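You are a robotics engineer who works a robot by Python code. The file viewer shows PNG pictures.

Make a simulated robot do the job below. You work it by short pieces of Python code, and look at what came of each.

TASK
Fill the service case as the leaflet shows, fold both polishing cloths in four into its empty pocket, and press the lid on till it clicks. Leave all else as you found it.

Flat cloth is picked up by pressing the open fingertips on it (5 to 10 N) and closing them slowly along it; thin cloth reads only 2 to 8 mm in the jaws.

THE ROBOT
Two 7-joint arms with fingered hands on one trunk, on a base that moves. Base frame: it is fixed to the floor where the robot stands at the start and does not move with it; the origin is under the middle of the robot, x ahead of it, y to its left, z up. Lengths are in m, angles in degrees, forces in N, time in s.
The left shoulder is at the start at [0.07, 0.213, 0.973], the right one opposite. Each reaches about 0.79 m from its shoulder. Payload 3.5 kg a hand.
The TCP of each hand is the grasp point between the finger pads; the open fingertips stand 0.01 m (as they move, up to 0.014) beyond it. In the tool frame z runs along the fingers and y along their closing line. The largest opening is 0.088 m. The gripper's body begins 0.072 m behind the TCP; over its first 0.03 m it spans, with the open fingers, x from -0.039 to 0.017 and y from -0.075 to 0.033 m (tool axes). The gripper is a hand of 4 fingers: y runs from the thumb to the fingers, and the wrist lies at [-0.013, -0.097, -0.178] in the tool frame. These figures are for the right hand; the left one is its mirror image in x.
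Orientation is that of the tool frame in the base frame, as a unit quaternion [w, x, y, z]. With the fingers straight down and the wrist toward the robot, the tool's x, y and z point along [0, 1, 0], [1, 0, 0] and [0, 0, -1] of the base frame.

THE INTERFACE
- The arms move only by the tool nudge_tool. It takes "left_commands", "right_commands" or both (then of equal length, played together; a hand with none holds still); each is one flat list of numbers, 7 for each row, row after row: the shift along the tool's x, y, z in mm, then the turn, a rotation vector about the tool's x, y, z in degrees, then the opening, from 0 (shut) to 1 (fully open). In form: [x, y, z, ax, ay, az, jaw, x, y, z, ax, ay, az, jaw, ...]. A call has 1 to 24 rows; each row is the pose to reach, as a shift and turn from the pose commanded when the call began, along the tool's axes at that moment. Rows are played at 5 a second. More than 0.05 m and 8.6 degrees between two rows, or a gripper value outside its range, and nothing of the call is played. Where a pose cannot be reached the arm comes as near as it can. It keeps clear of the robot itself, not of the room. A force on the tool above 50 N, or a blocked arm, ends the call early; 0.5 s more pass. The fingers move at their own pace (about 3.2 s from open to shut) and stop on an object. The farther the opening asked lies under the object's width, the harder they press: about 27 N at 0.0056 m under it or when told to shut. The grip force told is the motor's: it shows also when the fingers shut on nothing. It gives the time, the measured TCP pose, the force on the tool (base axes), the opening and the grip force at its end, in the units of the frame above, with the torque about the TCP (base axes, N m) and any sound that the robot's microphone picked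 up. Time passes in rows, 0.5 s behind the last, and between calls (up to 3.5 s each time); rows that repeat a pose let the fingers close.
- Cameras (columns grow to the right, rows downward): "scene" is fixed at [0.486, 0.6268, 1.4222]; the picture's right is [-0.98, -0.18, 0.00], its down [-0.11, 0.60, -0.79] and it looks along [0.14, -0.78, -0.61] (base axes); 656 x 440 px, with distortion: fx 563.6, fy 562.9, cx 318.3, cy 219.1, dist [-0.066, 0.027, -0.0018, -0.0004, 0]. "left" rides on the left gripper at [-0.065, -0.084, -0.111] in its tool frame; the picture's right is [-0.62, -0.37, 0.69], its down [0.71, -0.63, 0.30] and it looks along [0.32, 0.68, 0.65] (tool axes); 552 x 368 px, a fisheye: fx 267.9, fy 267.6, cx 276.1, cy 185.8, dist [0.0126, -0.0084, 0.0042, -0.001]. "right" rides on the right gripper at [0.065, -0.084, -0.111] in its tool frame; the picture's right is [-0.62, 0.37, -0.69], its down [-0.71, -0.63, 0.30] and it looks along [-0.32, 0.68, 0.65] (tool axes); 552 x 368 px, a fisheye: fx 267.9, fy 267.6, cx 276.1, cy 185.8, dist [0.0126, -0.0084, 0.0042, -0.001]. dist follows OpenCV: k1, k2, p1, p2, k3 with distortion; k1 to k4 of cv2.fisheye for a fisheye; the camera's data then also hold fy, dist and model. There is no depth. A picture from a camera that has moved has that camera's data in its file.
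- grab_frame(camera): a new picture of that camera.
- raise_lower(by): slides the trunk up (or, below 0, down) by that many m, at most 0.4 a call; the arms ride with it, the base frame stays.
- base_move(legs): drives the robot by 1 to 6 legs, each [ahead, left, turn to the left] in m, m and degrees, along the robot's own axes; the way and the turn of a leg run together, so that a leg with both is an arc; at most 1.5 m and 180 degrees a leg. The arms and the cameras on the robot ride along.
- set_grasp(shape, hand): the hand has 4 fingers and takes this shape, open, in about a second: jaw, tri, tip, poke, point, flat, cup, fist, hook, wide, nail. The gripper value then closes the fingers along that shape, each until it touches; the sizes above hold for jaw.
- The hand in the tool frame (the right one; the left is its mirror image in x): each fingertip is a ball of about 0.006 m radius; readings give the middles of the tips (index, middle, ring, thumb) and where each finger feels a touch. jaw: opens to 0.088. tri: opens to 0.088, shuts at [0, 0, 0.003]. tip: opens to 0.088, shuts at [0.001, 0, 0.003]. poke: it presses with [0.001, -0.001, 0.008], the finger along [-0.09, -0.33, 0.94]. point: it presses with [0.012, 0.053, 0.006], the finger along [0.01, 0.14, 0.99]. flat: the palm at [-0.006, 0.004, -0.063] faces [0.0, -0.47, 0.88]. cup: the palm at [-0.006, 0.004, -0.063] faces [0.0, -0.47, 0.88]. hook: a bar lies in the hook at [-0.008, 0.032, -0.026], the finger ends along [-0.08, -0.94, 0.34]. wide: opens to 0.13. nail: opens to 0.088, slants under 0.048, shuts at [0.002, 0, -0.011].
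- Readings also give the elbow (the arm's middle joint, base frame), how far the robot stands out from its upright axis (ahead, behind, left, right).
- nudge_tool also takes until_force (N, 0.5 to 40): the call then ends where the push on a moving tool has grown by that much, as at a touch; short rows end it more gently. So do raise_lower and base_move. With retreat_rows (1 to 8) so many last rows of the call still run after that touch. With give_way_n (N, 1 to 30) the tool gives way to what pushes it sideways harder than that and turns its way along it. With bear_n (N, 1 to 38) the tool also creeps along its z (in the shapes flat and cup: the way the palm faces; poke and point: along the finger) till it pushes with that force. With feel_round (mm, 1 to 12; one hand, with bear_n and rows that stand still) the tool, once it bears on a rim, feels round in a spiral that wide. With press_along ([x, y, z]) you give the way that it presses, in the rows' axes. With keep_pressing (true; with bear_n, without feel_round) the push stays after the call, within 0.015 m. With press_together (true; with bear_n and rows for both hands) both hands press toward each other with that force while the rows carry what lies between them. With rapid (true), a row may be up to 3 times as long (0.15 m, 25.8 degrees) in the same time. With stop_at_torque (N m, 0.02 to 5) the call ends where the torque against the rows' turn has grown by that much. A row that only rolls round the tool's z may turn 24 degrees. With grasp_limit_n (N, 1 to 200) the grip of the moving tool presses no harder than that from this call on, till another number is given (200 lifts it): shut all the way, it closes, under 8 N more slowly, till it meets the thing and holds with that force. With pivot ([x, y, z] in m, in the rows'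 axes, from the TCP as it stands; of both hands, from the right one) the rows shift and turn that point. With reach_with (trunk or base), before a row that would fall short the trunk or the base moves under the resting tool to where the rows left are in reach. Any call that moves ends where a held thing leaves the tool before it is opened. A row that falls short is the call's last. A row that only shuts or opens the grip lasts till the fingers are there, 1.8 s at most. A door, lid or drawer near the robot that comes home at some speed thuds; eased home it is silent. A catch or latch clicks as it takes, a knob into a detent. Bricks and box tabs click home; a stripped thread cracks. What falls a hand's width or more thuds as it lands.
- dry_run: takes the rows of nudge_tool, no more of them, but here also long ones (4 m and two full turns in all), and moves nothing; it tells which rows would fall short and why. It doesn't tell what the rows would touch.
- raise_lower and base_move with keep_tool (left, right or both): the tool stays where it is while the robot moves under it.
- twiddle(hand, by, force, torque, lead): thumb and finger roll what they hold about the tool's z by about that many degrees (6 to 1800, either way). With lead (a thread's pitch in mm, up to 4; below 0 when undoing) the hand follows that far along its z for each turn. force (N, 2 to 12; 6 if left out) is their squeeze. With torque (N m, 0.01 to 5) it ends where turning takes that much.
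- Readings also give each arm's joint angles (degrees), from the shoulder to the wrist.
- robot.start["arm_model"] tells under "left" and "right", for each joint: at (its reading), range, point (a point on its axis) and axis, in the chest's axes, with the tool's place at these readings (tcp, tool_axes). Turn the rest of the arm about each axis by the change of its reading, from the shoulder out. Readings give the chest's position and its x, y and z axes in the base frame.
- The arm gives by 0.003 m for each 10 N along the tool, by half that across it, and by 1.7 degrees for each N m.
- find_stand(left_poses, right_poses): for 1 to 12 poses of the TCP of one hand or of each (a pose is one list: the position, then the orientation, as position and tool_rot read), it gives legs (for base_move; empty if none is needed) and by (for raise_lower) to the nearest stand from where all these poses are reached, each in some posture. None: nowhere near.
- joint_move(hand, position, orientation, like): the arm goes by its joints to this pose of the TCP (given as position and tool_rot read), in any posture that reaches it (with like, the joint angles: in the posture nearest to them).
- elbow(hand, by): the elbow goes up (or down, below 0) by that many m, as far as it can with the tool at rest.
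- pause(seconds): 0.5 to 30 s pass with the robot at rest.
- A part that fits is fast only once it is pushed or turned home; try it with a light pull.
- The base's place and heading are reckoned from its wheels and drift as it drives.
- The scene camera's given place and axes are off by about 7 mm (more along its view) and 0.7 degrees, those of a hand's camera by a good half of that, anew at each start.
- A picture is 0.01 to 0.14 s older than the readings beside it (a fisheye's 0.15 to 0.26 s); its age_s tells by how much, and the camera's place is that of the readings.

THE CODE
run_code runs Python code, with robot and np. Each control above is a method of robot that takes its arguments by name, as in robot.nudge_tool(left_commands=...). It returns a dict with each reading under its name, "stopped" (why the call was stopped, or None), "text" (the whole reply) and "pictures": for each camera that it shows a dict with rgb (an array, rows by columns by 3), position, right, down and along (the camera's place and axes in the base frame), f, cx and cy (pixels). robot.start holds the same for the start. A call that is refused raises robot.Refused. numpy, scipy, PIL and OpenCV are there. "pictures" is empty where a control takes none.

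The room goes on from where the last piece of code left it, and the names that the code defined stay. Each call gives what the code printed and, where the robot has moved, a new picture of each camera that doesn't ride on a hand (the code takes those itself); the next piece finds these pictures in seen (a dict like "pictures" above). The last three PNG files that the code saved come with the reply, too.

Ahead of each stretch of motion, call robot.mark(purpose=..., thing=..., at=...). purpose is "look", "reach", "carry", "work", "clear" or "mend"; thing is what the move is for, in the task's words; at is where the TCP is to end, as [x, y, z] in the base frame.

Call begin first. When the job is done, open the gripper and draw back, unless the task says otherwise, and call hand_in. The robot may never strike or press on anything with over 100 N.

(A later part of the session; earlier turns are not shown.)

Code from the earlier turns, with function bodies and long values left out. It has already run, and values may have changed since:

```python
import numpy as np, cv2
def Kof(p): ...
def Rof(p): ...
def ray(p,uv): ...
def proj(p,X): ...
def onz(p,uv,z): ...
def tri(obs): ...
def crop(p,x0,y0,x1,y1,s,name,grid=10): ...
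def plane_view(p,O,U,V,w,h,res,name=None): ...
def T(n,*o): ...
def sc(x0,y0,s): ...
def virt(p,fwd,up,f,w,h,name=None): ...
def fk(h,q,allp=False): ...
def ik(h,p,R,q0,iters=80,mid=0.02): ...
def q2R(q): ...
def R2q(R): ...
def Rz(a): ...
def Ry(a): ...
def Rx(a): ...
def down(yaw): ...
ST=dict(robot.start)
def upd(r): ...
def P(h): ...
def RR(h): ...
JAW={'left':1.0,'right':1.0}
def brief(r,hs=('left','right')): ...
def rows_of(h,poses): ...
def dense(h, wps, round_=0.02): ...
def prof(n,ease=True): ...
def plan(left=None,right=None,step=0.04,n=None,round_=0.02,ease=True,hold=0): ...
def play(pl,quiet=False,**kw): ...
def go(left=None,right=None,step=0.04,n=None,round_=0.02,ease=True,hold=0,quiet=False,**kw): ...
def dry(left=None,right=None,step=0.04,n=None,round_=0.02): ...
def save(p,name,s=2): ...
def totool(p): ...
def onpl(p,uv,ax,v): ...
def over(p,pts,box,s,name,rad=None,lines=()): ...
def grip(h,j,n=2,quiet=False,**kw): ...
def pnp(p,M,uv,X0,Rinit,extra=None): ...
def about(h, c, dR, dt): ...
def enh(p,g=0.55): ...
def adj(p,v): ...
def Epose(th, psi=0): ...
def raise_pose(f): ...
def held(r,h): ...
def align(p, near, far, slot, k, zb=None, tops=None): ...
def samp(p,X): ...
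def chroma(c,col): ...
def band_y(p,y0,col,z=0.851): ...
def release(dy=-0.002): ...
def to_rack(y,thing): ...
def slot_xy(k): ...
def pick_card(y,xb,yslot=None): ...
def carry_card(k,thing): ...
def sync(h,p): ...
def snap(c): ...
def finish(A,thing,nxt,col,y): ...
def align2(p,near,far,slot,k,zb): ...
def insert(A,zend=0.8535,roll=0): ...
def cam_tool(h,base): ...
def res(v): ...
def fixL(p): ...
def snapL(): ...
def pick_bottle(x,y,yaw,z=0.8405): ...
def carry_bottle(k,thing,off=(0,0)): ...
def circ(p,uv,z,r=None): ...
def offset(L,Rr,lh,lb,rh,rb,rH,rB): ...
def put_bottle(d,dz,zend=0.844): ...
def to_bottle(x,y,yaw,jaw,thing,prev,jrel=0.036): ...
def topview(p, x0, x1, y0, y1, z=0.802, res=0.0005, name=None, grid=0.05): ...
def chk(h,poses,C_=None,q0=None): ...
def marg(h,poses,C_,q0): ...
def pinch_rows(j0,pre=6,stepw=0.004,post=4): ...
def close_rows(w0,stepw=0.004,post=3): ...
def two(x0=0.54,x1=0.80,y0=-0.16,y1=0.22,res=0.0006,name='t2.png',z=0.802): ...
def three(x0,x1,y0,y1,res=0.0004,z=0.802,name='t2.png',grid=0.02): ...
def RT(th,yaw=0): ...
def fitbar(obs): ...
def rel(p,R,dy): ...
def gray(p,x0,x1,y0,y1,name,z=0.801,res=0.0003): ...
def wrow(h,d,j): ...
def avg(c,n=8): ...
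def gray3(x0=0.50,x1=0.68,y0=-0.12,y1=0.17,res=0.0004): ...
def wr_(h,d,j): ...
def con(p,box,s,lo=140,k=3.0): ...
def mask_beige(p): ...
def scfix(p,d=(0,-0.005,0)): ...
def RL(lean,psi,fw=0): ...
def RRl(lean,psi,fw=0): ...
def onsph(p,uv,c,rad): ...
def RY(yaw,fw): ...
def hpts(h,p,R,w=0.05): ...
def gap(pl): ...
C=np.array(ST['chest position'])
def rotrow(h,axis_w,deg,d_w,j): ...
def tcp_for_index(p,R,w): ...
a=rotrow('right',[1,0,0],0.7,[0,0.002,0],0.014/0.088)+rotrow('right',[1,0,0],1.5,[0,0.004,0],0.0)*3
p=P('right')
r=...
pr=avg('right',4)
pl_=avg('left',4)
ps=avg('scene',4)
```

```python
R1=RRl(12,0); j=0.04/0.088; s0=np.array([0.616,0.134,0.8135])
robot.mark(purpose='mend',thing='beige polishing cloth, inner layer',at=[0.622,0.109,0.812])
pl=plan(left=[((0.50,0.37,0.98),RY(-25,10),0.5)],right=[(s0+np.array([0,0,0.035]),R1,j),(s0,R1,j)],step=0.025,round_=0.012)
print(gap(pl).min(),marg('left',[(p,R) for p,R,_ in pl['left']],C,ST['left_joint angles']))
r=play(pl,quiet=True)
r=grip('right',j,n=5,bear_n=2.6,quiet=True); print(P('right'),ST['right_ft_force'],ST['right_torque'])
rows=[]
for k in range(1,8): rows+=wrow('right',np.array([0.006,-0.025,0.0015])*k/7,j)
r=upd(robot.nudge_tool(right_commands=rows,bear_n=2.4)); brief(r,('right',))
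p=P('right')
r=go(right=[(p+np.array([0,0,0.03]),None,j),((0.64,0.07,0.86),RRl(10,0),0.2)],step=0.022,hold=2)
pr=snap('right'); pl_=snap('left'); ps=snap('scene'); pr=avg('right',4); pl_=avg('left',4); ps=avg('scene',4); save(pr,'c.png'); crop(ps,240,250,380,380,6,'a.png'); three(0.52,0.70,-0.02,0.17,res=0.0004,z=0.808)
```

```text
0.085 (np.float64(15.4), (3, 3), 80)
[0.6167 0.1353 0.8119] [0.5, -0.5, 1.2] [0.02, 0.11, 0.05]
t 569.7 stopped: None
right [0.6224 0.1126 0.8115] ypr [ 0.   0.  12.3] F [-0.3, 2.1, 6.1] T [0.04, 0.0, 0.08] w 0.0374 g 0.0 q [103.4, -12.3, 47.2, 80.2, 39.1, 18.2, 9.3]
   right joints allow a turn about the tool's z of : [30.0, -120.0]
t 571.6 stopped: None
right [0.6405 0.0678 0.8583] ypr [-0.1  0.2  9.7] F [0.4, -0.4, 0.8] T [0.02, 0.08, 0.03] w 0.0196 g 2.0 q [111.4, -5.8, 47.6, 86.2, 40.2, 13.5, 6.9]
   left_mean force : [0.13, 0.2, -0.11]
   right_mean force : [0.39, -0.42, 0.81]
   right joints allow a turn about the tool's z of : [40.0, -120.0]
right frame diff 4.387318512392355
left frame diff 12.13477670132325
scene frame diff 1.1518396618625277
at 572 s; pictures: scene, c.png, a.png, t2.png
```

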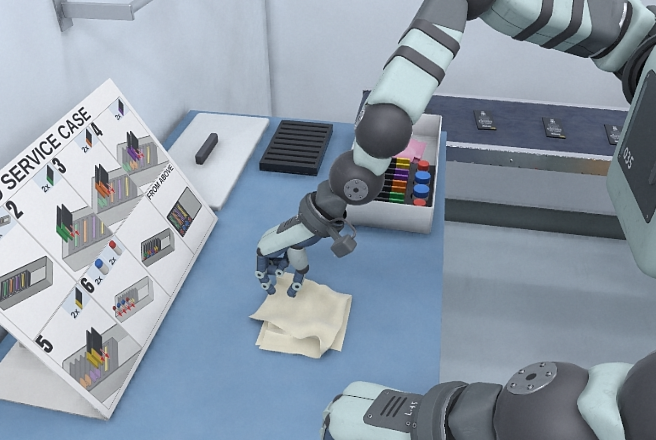

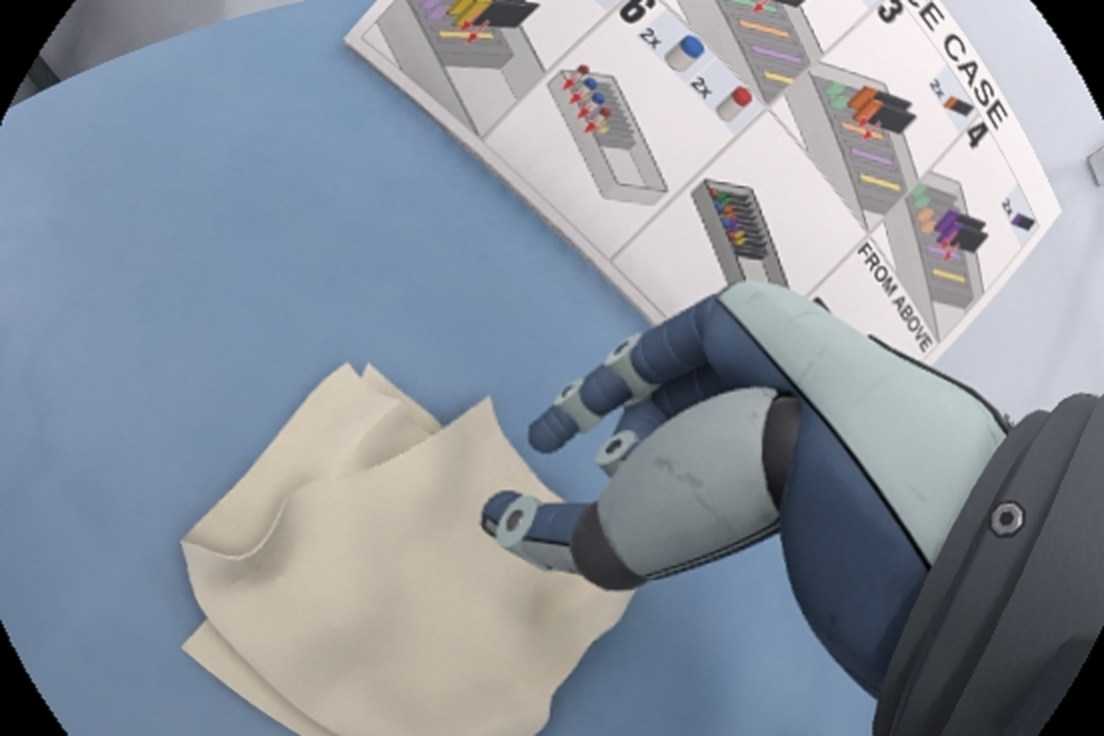

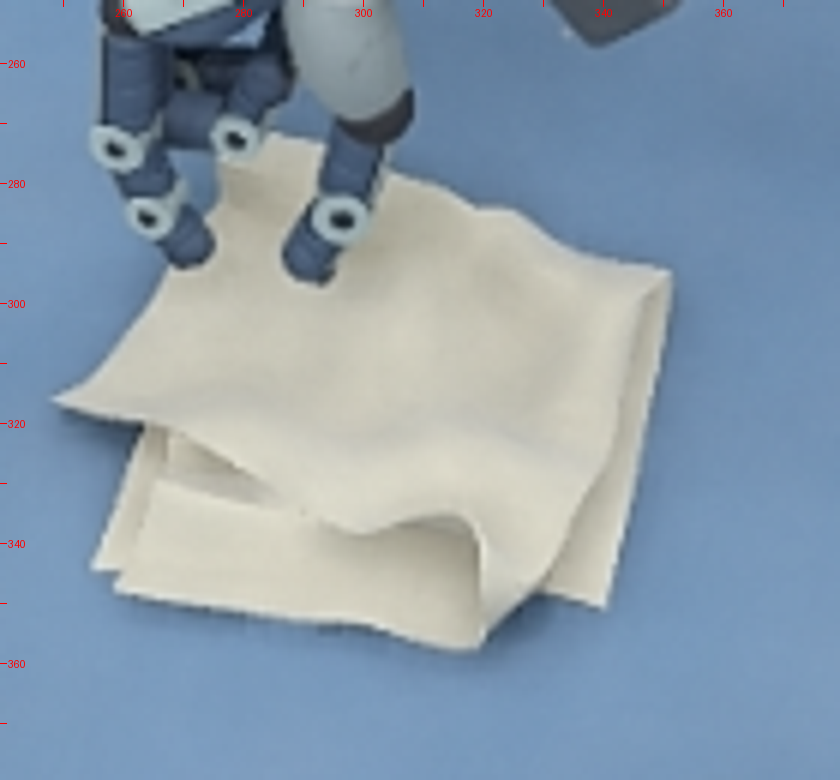

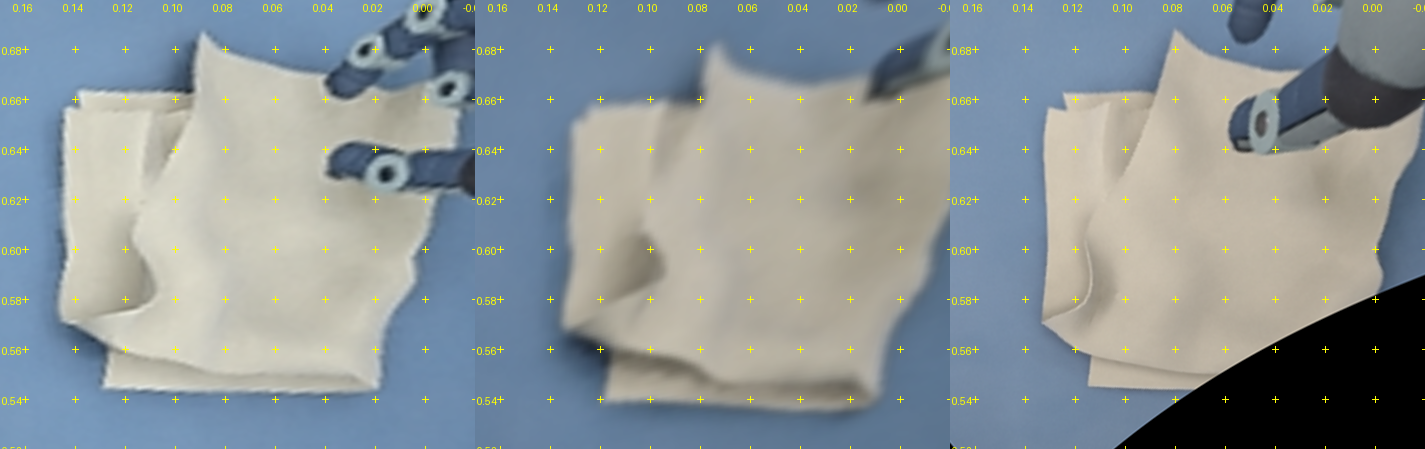

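```python
R1=RRl(10,0); s0=np.array([0.657,0.058,0.8135])
robot.mark(purpose='mend',thing='beige polishing cloth, outer layer',at=[0.639,0.099,0.813])
r=go(right=[(s0+np.array([0,0,0.025]),R1,0.1),(s0,R1,0.1)],step=0.016,round_=0.01,quiet=True)
r=grip('right',0.1,n=4,bear_n=1.3,quiet=True); print(P('right'),ST['right_ft_force'],ST['right_torque'])
rows=[]
for k in range(1,10): rows+=wrow('right',np.array([-0.018*(k/9)**1.3,0.041*k/9,0.0]),0.1)
r=upd(robot.nudge_tool(right_commands=rows,bear_n=1.2)); brief(r,('right',))
p=P('right')
robot.mark(purpose='reach',thing='beige polishing cloth, folded',at=[0.562,0.066,0.86])
r=go(right=[(p+np.array([0,0,0.035]),None,0.15),((0.562,0.066,0.86),RRl(8,0),0.52)],step=0.025,hold=2)
pr=snap('right'); pl_=snap('left'); ps=snap('scene'); pr=avg('right',4); pl_=avg('left',4); ps=avg('scene',4); save(pr,'c.png'); crop(ps,240,250,380,380,6,'a.png'); three(0.52,0.70,-0.02,0.17,res=0.0004,z=0.808)
```

```text
[0.6582 0.0593 0.8135] [0.6, -0.2, 1.3] [-0.02, 0.12, 0.02]
t 576.4 stopped: None
right [0.64   0.1003 0.8157] ypr [-0.1 -0.2 10.3] F [0.4, -0.7, 0.9] T [0.05, 0.08, 0.05] w 0.0063 g 0.1 q [104.0, -12.4, 45.7, 77.5, 39.1, 15.5, 7.2]
   right joints allow a turn about the tool's z of : [30.0, -110.0]
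t 578.6 stopped: None
right [0.5626 0.0656 0.8603] ypr [ 0.1 -0.2  8.2] F [0.4, -0.2, 0.8] T [0.0, 0.09, 0.01] w 0.0444 g 0.1 q [116.1, -7.1, 51.3, 104.4, 49.0, 22.0, 21.4]
   left_mean force : [0.07, 0.18, -0.09]
   right_mean force : [0.34, -0.28, 0.74]
   right joints allow a turn about the tool's z of : [40.0, -200.0]
right frame diff 19.360920762444863
left frame diff 15.365201966498635
scene frame diff 1.1497898189209166
at 579 s; pictures: scene, c.png, a.png, t2.png
```

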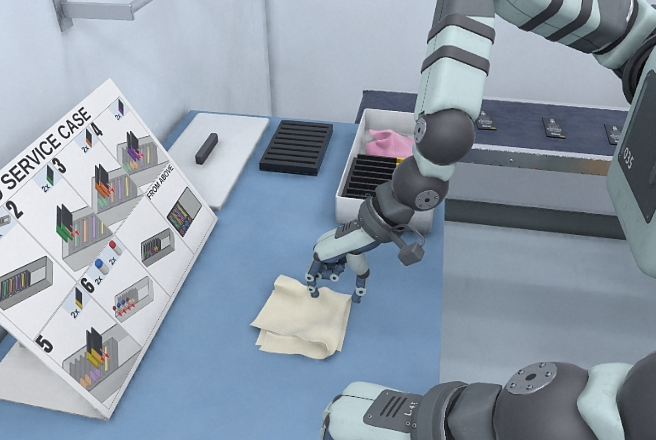

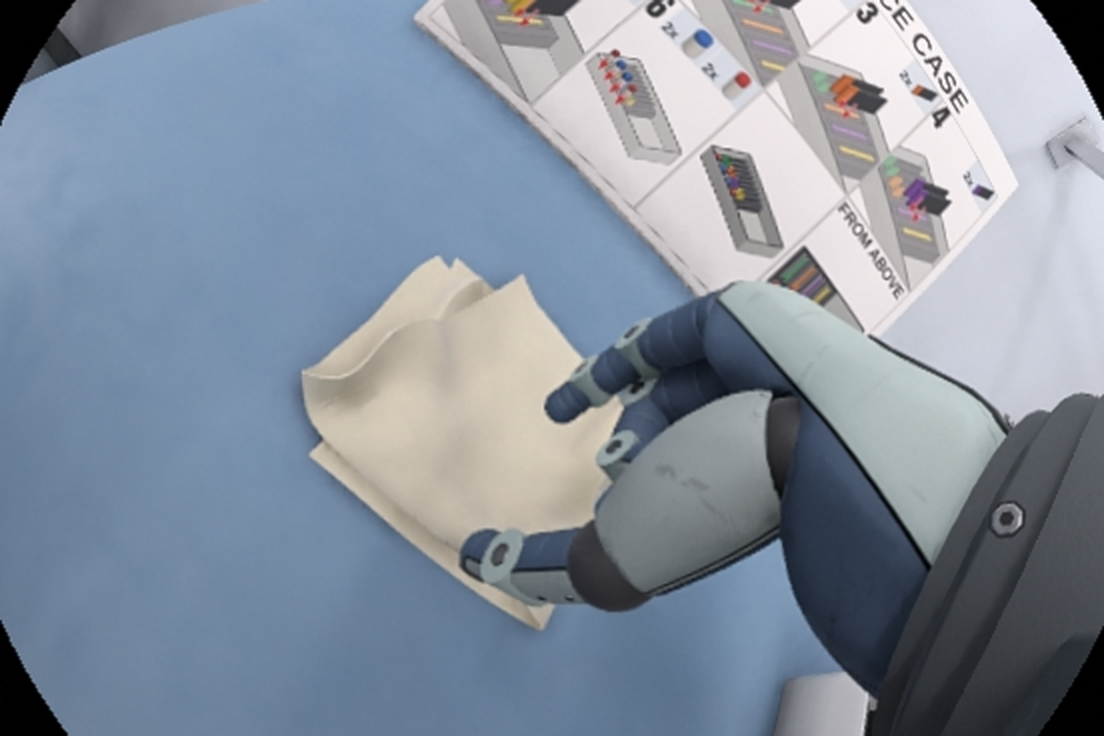

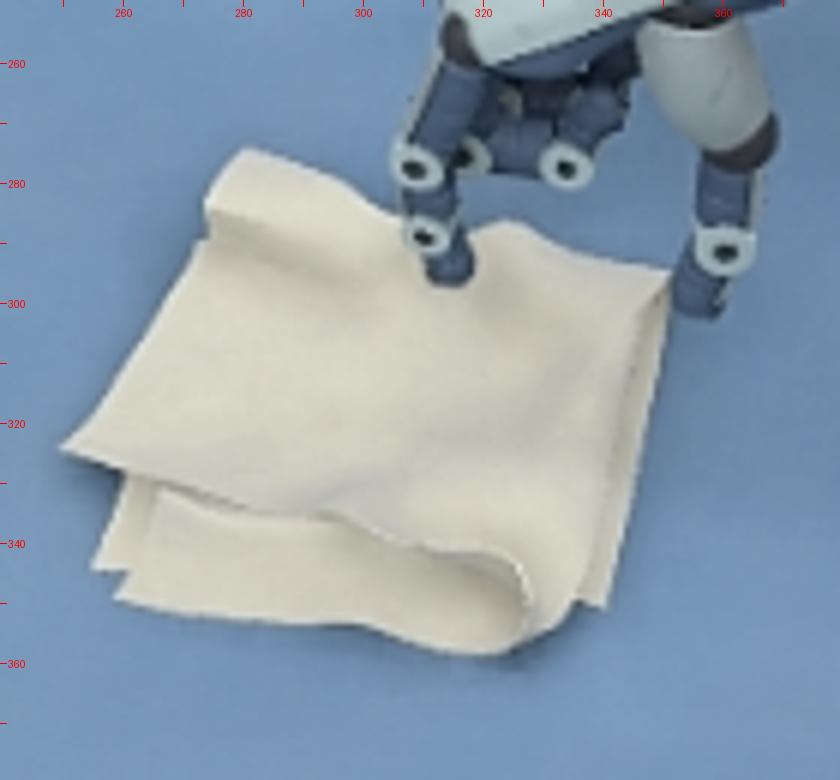

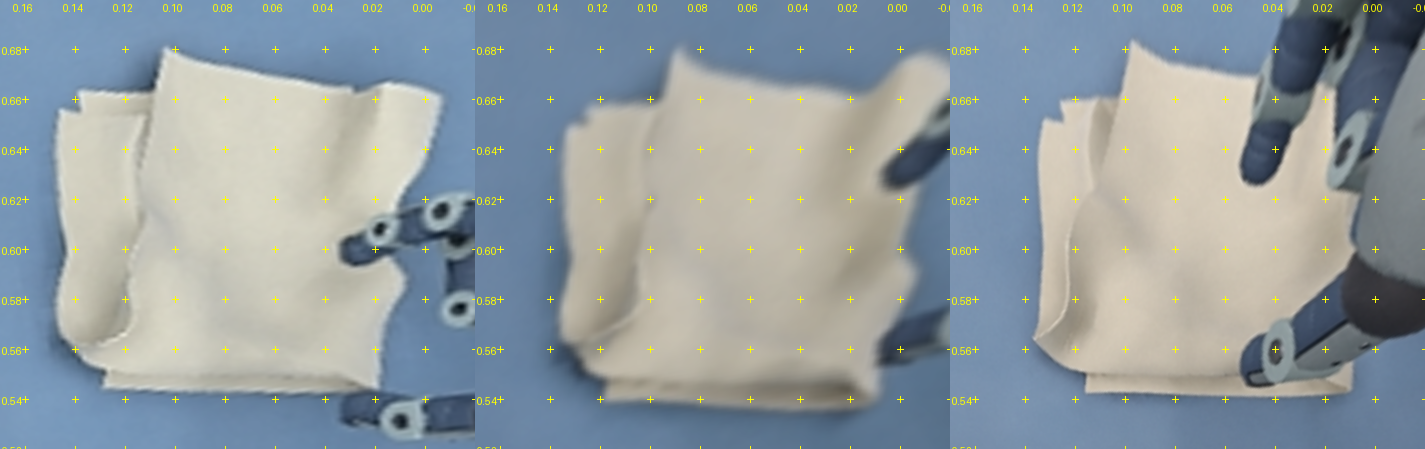

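```python
w0=0.046; j=w0/0.088; RRc=RRl(6,0,2)
g=np.array([0.560,0.066,0.8145])
robot.mark(purpose='reach',thing='beige polishing cloth, folded',at=[0.56,0.066,0.812])
r=go(right=[(g,RRc,j)],step=0.016,quiet=True)
r=grip('right',j,n=6,bear_n=7,grasp_limit_n=9)
pr=snap('right'); ps=snap('scene'); pr=avg('right',3); ps=avg('scene',3); crop(pr,110,100,360,350,3,'c.png'); crop(ps,240,250,390,380,6,'a.png')
```

```text
t 581.5 stopped: None
right [0.5604 0.0664 0.8109] ypr [ 0.3 -2.   5.9] F [0.5, -0.4, 7.6] T [-0.03, 0.31, 0.03] w 0.0459 g 0.0 q [109.2, -12.5, 46.6, 99.7, 49.0, 27.1, 22.6]
   left_mean force : [0.07, 0.14, 0.0]
   right_mean force : [0.24, -0.47, 4.66]
   right_touch : [None, None, None, [-0.0046, -0.0316, 0.0092]]
   right joints allow a turn about the tool's z of : [40.0, -190.0]
[[[-0.0005, 0.0289, 0.0047], [-0.008, -0.0032, -0.0391], [-0.0212, -0.0058, -0.0457], [0.0002, -0.0294, 0.0017]]]
right frame diff 7.757933929321571
scene frame diff 1.1525314116777532
at 582 s; pictures: scene, c.png, a.png
```

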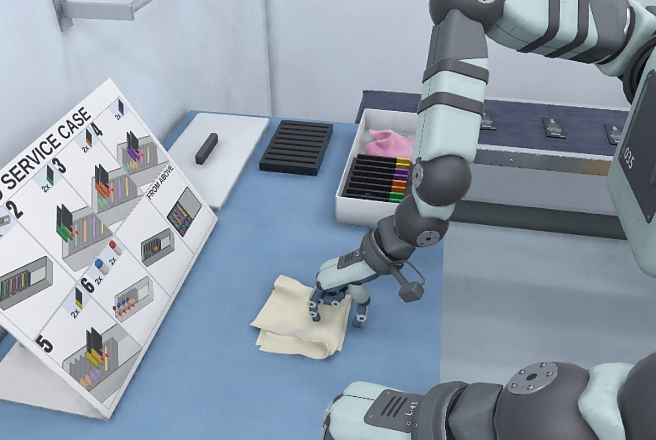

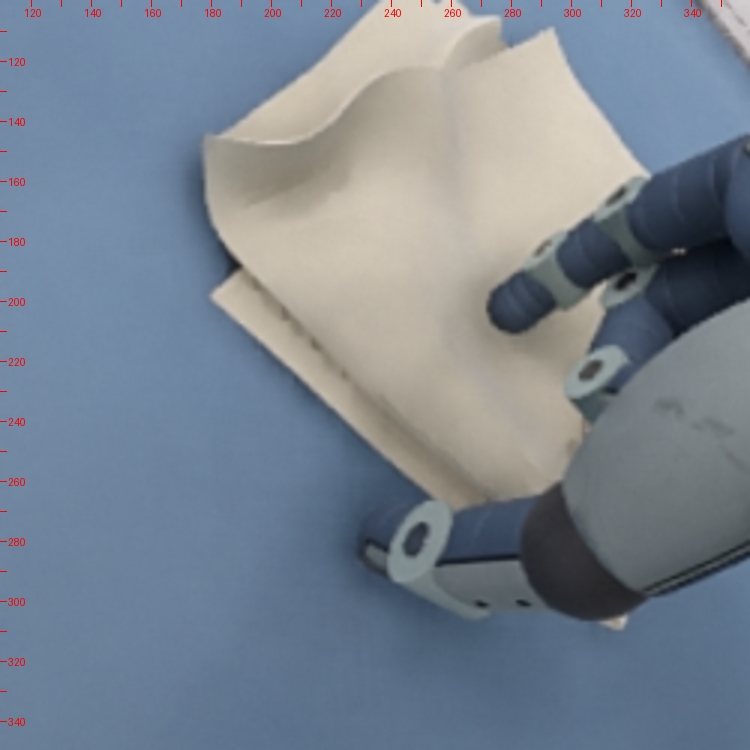

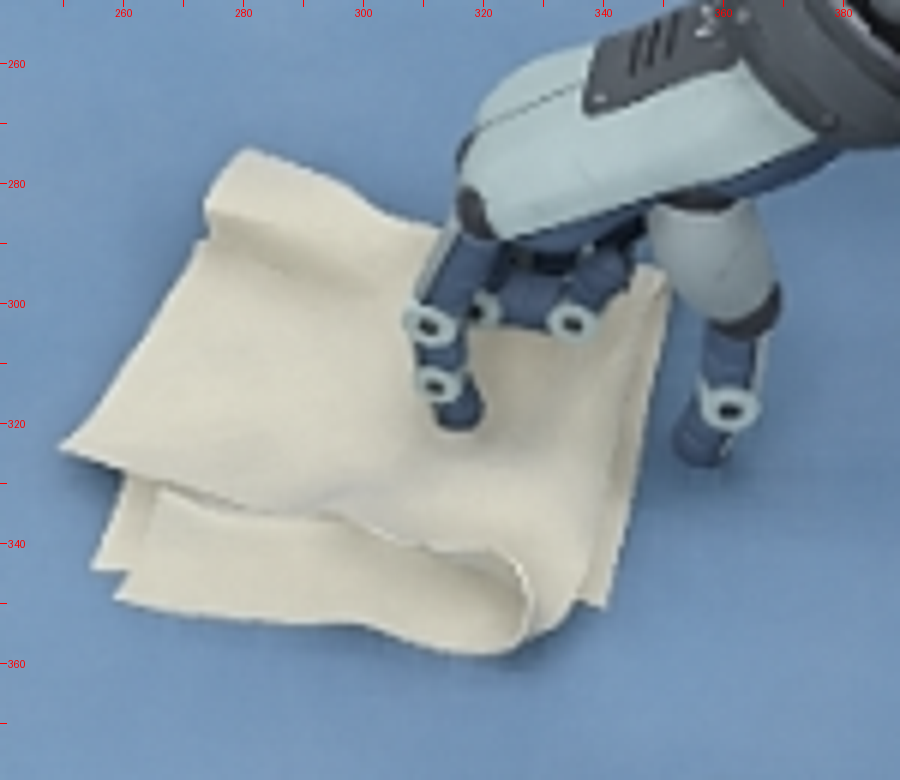

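```python
r=upd(robot.nudge_tool(right_commands=rotrow('right',[0,1,0],1.3,[0,0,0.0],j)*4,bear_n=5,grasp_limit_n=12)); brief(r,('right',))
```

```text
t 582.8 stopped: None
right [0.5609 0.0668 0.8108] ypr [ 0.1 -0.9  5.8] F [-0.1, 0.1, 4.8] T [0.03, 0.0, 0.05] w 0.0451 g 0.0 q [109.3, -12.3, 46.7, 99.1, 48.5, 25.6, 21.7]
   left_mean force : [0.04, 0.15, 0.01]
   right_mean force : [-0.11, -0.46, 4.55]
   right joints allow a turn about the tool's z of : [40.0, -180.0]
at 583 s; pictures: scene
```

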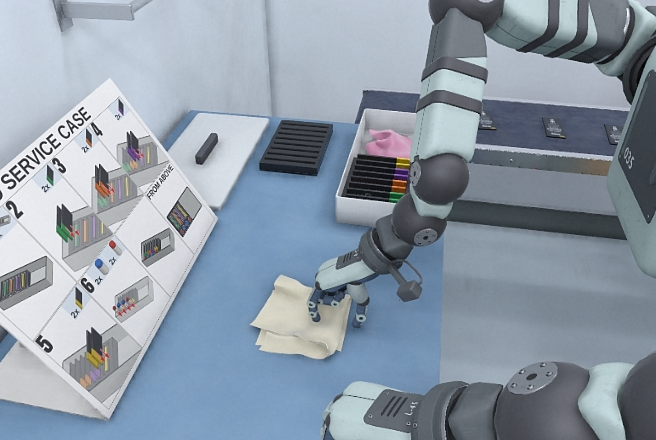

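```python
a=rotrow('right',[0,1,0],-0.6,[0,0,0],j)
for w in (0.042,0.038,0.034,0.030,0.026,0.022,0.018):
    tl=np.degrees(np.arctan(1.6/(w*1000+12)))-0.9
    a+=rotrow('right',[0,1,0],-tl,[(w0-w)/2,0,0],w/0.088)
a+=rotrow('right',[0,1,0],-2.6,[0.016,0,0],0.0)*3
r=upd(robot.nudge_tool(right_commands=a,bear_n=4.5,grasp_limit_n=11)); JAW['right']=0.0; brief(r,('right',)); print(ST['right_fingertips'])
pr=snap('right'); ps=snap('scene'); pr=avg('right',3); ps=avg('scene',3); crop(pr,110,100,360,350,3,'c.png'); crop(ps,240,250,390,380,6,'a.png')
```

```text
t 585.5 stopped: None
right [0.5757 0.0664 0.8096] ypr [ 0.3 -3.   6.1] F [-1.1, -1.0, 6.7] T [0.01, 0.12, 0.01] w 0.0081 g 10.8 q [108.6, -12.6, 45.3, 96.9, 47.2, 27.0, 20.4]
   left_mean force : [-0.1, 0.26, -0.1]
   right_mean force : [-1.46, -1.0, 6.18]
   right joints allow a turn about the tool's z of : [40.0, -180.0]
[[0.0027, 0.005, 0.0022], [-0.006, -0.002, -0.0491], [-0.0216, -0.0039, -0.055], [0.0012, -0.0072, 0.0006]]
right frame diff 5.042144179269061
scene frame diff 1.1507194660014781
at 585 s; pictures: scene, c.png, a.png
```

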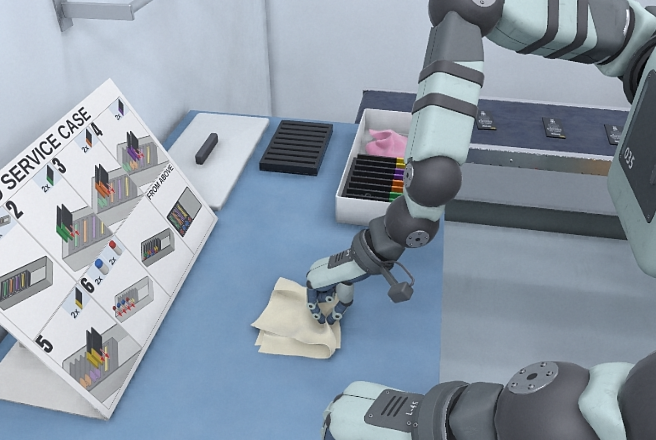

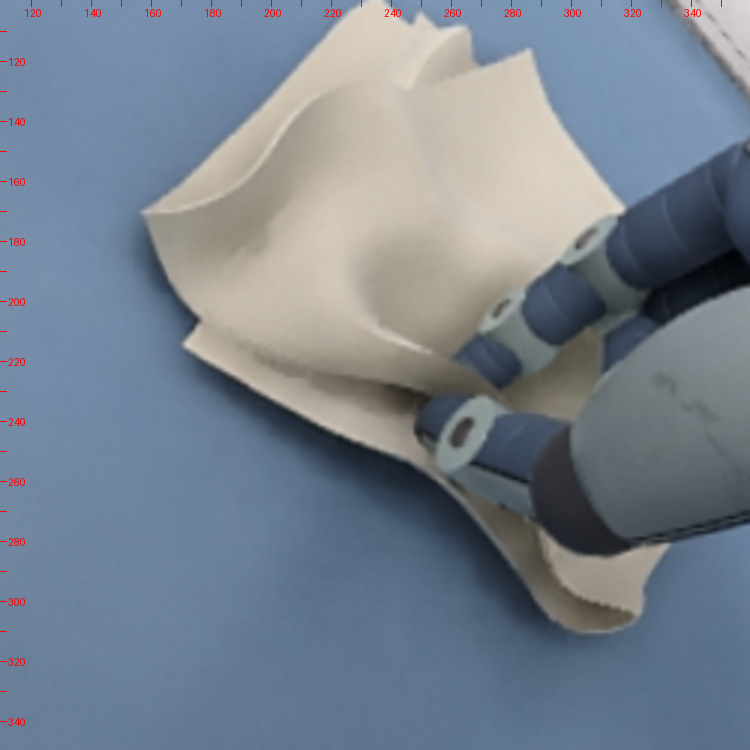

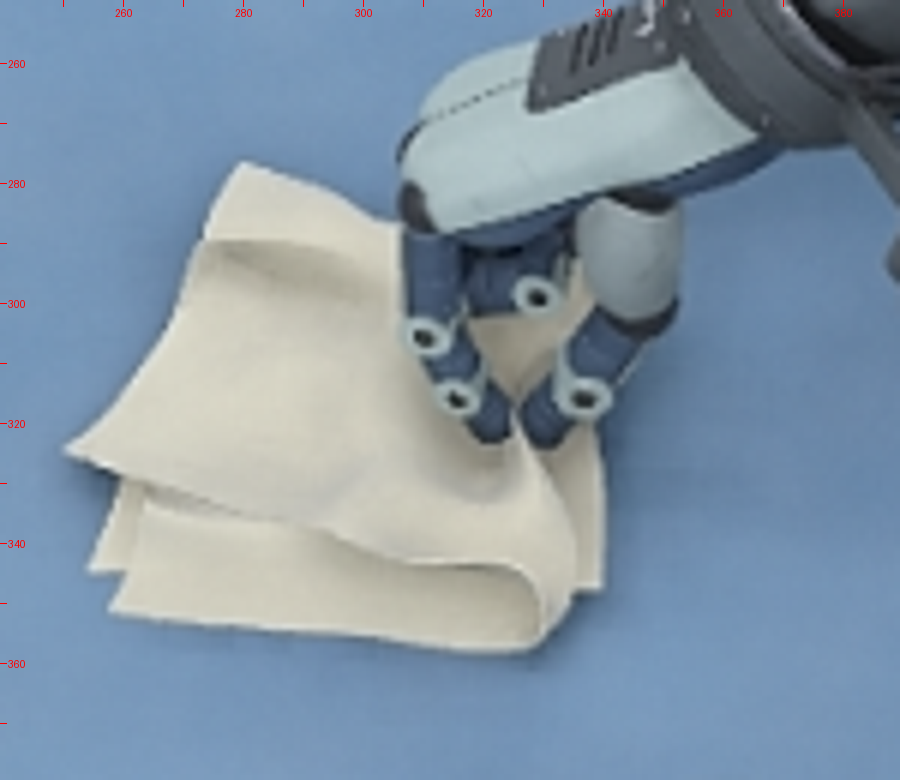

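```python
robot.mark(purpose='carry',thing='beige polishing cloth, folded',at=[0.47,-0.43,0.85])
p=P('right')
r=go(right=[(p+np.array([0.002,0,0.02]),None,0.0),(p+np.array([0.008,0,0.04]),None,0.0)],step=0.012,hold=1)
pr=snap('right'); ps=snap('scene'); pl_=snap('left'); pr=avg('right',3); ps=avg('scene',3); pl_=avg('left',3); crop(pr,110,100,360,350,3,'c.png'); crop(ps,240,250,390,380,6,'a.png')
c=proj(pl_,np.array([0.6,0.06,0.82]))[0]; x0,y0=int(max(c[0]-55,0)),int(max(c[1]-55,0)); crop(pl_,x0,y0,x0+110,y0+110,8,'b.png')
```

```text
t 586.8 stopped: None
right [0.5836 0.0665 0.8481] ypr [ 0.3 -3.   5.9] F [0.7, -0.3, 0.6] T [0.01, 0.11, 0.02] w 0.0063 g 11.1 q [114.3, -10.5, 48.3, 99.0, 48.4, 22.7, 19.8]
   right joints allow a turn about the tool's z of : [30.0, -180.0]
right frame diff 15.908813143247217
scene frame diff 1.2215897542498153
left frame diff 11.711070415879018
at 587 s; pictures: scene, c.png, a.png, b.png
```

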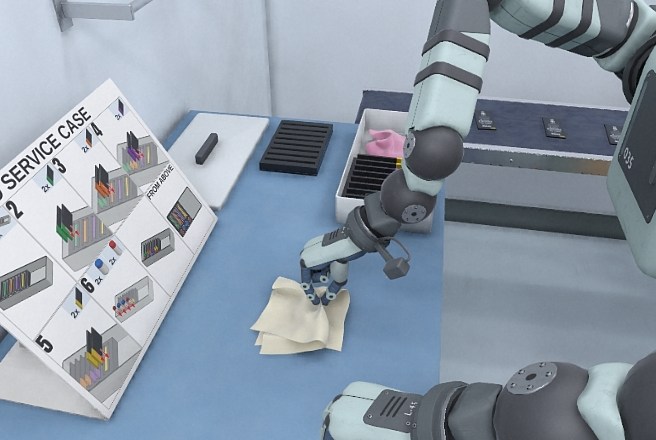

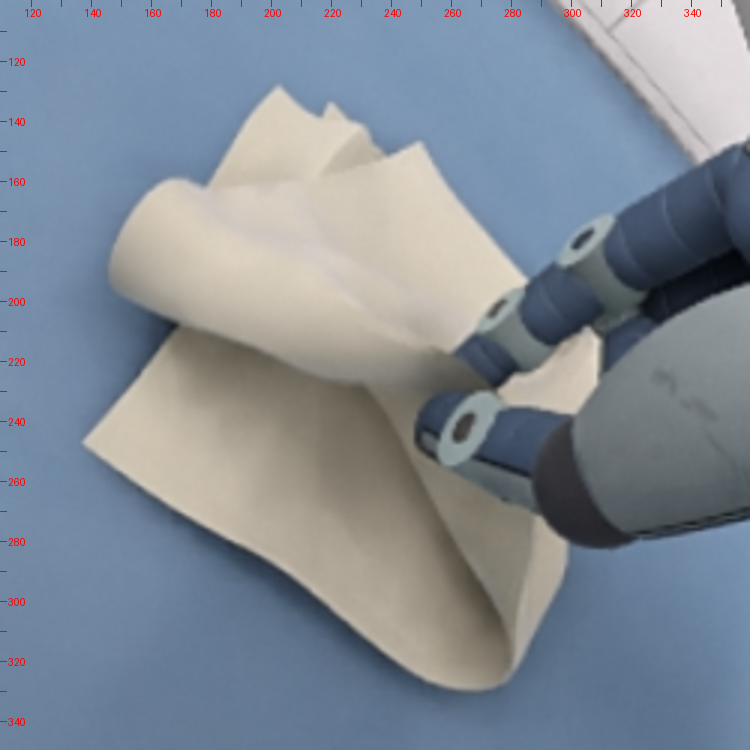

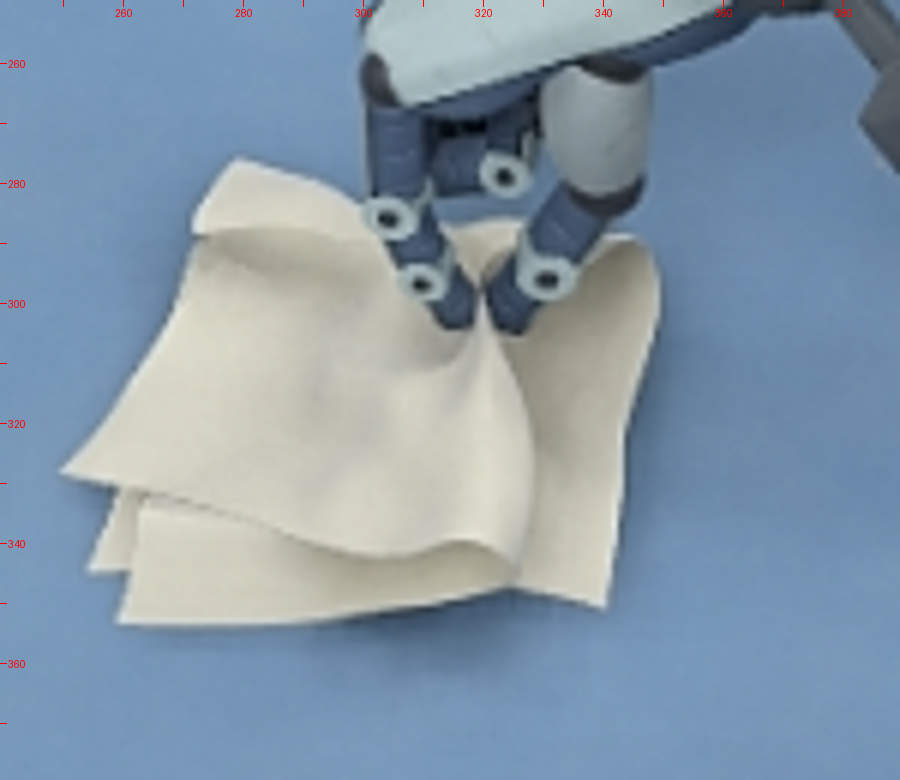

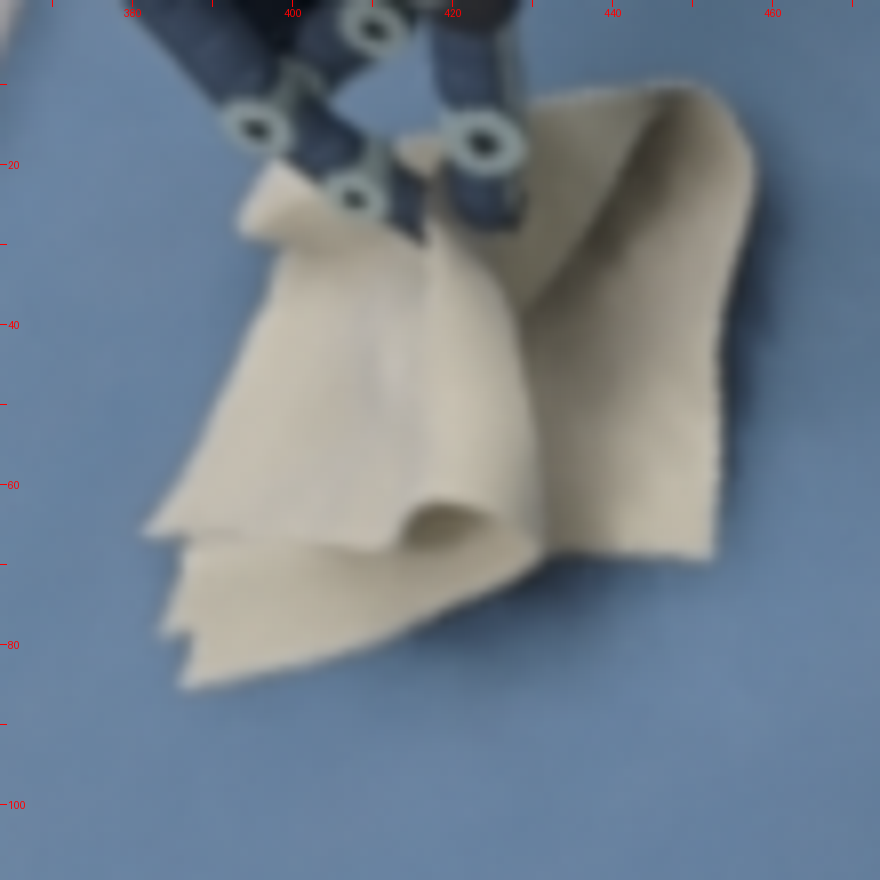

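```python
robot.mark(purpose='mend',thing='beige polishing cloth, folded',at=[0.557,0.06,0.819])
r=go(right=[((0.572,0.063,0.835),RRl(6,0),0.0),((0.557,0.060,0.819),RRl(6,0),0.0)],step=0.012,quiet=True)
p=P('right')
r=go(right=[(p+np.array([-0.005,0,0.003]),None,0.25)],n=3,hold=1,quiet=True)
robot.mark(purpose='mend',thing='beige polishing cloth, outer layer',at=[0.64,0.06,0.855])
r=go(right=[(p+np.array([-0.006,0,0.04]),None,0.3),((0.60,0.055,0.868),RY(35,4),0.2),((0.635,0.055,0.86),RY(80,4),0.1)],step=0.035,hold=1)
pr=snap('right'); pl_=snap('left'); ps=snap('scene'); pr=avg('right',4); pl_=avg('left',4); ps=avg('scene',4); crop(pr,100,80,360,368,3,'c.png'); crop(ps,240,250,380,380,6,'a.png'); three(0.52,0.70,-0.02,0.17,res=0.0004,z=0.808)
```

```text
t 593.5 stopped: None
right [0.6353 0.0549 0.8597] ypr [80.  -3.9  0. ] F [0.4, -0.1, 0.8] T [-0.05, 0.04, 0.01] w 0.01 g 0.1 q [111.1, 0.9, 30.8, 76.6, -6.5, -21.9, -71.3]
   right joints allow a turn about the tool's z of : [110.0, -60.0]
right frame diff 11.70326447962613
left frame diff 0.8881160076664566
scene frame diff 1.148935236511456
at 593 s; pictures: scene, c.png, a.png, t2.png
```

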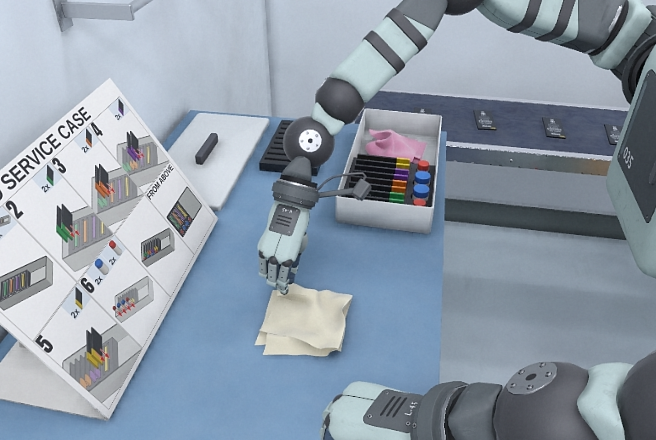

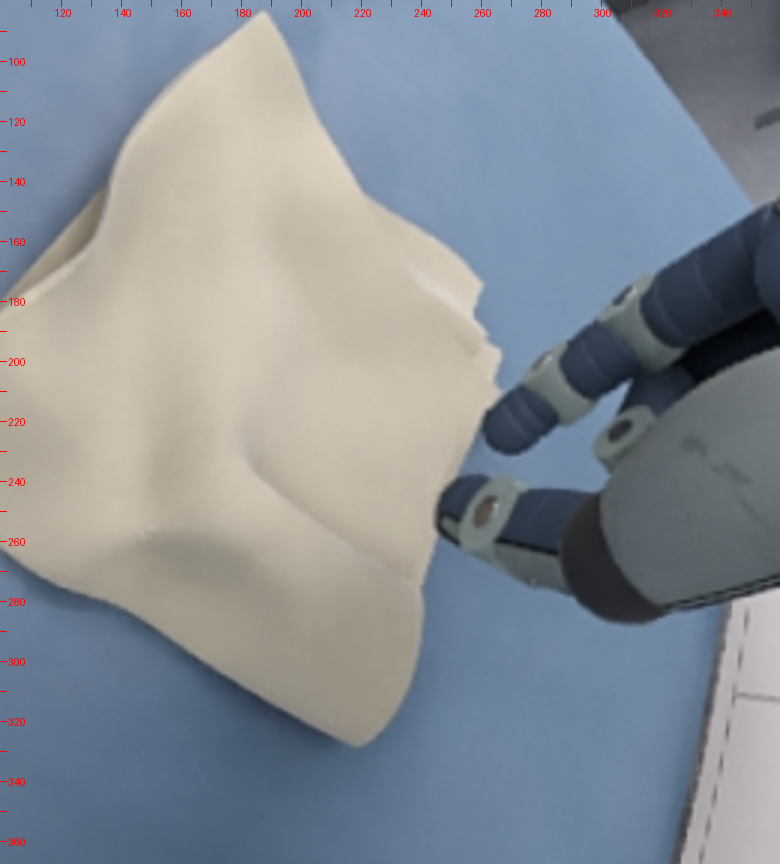

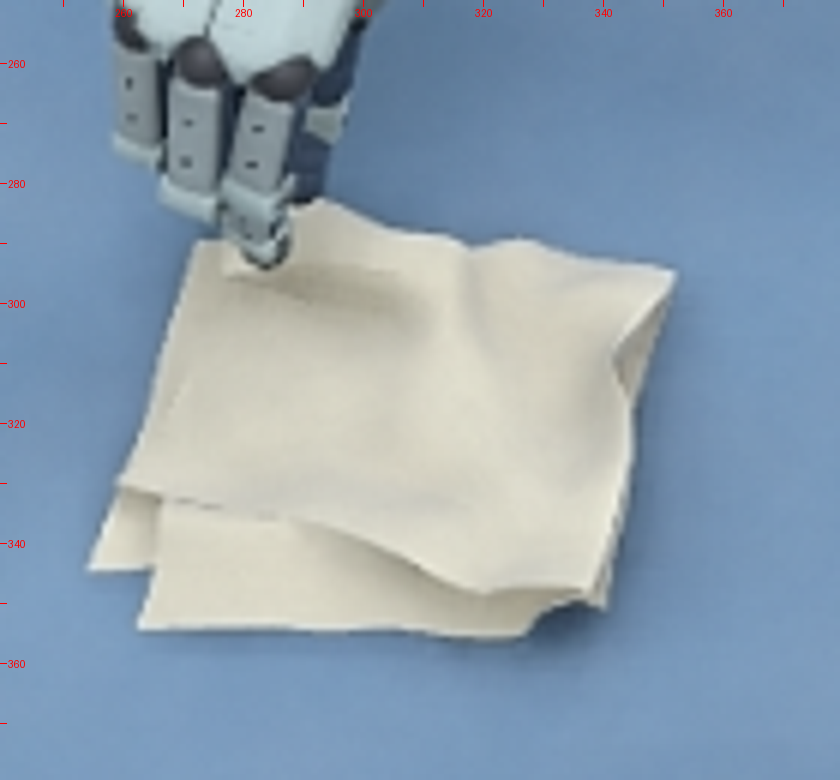

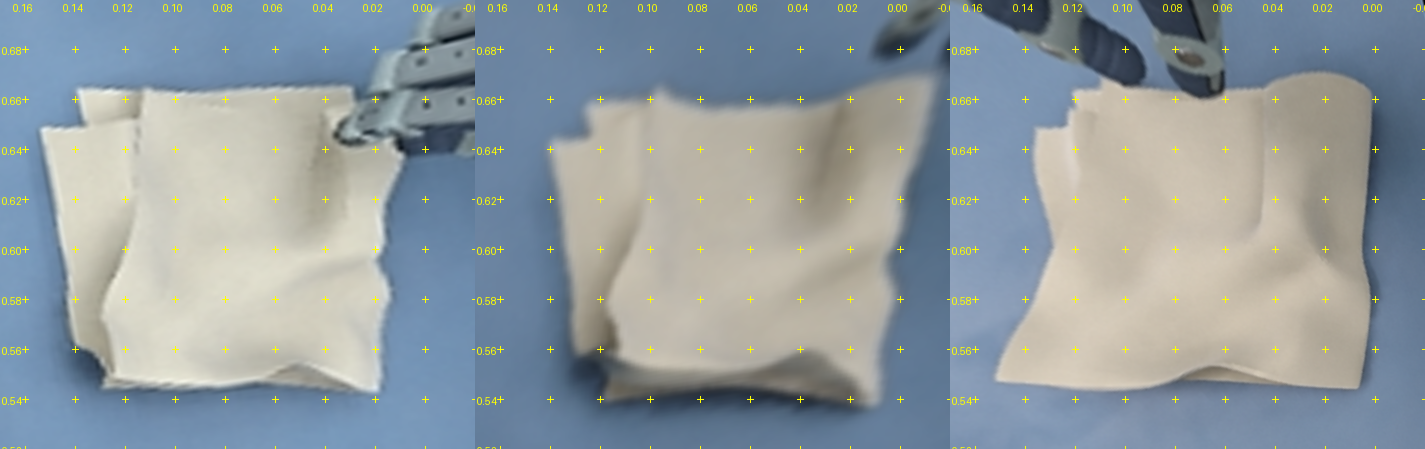

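```python
w0=0.052; j=w0/0.088; RRc=Rx(1.5)@RY(90,6)
g=np.array([0.597,0.023,0.815])
robot.mark(purpose='reach',thing='beige polishing cloth, folded',at=[0.597,0.023,0.812])
r=go(right=[(g+np.array([0,0,0.032]),RRc,j),(g,RRc,j)],step=0.016,round_=0.01,hold=1,quiet=True)
F0,T0=np.array(ST['right_ft_force']),np.array(ST['right_torque']); print(F0,T0)
r=grip('right',j,n=7,bear_n=5,grasp_limit_n=13)
pr=snap('right'); pr=avg('right',3); crop(pr,140,80,360,350,3,'c.png')
```

```text
[ 0.3 -0.4  0.8] [-0.01  0.03  0.01]
t 597.2 stopped: None
right [0.5984 0.024  0.8117] ypr [90.1 -6.1  1.6] F [-0.3, -0.3, 5.4] T [-0.13, 0.06, 0.0] w 0.054 g 0.1 q [108.1, 4.1, 25.0, 83.4, -14.1, -18.4, -84.3]
   left_mean force : [0.08, 0.3, -0.05]
   right_mean force : [-0.1, -0.6, 3.17]
   right_touch : [None, None, None, [0.0033, -0.0364, 0.0101]]
   right joints allow a turn about the tool's z of : [140.0, -100.0]
[[[0.0003, 0.0319, 0.0024], [-0.0074, -0.0029, -0.039], [-0.0213, -0.0058, -0.0464], [-0.0001, -0.0329, 0.003]]]
right frame diff 4.473749934362529
at 597 s; pictures: scene, c.png
```

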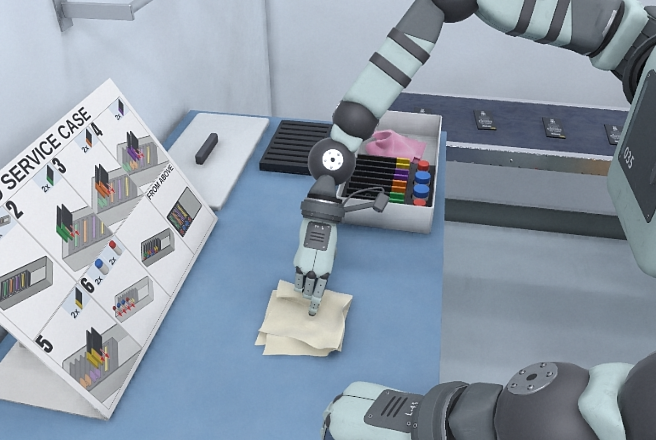

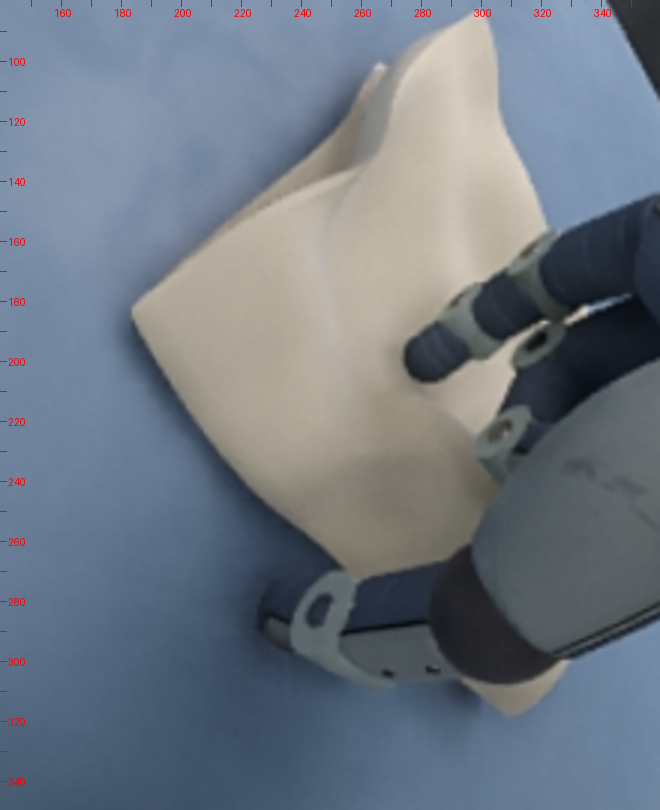

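```python
def tipsW(h): return (P(h)+np.array(ST[h+'_fingertips'])@RR(h).T)[[0,3]].round(4)
print(tipsW('right'))
a=rotrow('right',[1,0,0],-0.3,[0,0,0],j); t0=1.6
for w in (0.048,0.044,0.040,0.036,0.032,0.028):
    tl=np.degrees(np.arctan(1.6/(w*1000+12)))-t0
    a+=rotrow('right',[1,0,0],tl,[0,(w0-w)/2*1.12,0],w/0.088)
r=upd(robot.nudge_tool(right_commands=a,bear_n=5,grasp_limit_n=13)); JAW['right']=0.028/0.088; brief(r,('right',)); print(tipsW('right'))
pr=snap('right'); ps=snap('scene'); pr=avg('right',3); ps=avg('scene',3); crop(pr,140,80,360,350,3,'c.png'); crop(ps,240,250,380,380,6,'a.png')
```

```text
[[ 0.5979  0.0555  0.81  ]
 [ 0.5984 -0.0092  0.8077]]
t 599.1 stopped: None
right [0.5977 0.0368 0.8099] ypr [90.1 -5.8  2. ] F [-0.3, -1.7, 4.3] T [-0.03, 0.05, 0.02] w 0.0226 g 5.9 q [107.2, 2.7, 25.9, 82.3, -13.9, -18.1, -83.4]
   right joints allow a turn about the tool's z of : [140.0, -90.0]
[[0.5958 0.0444 0.8102]
 [0.5965 0.0263 0.8092]]
right frame diff 1.502679649758454
scene frame diff 1.3116904563932004
at 599 s; pictures: scene, c.png, a.png
```

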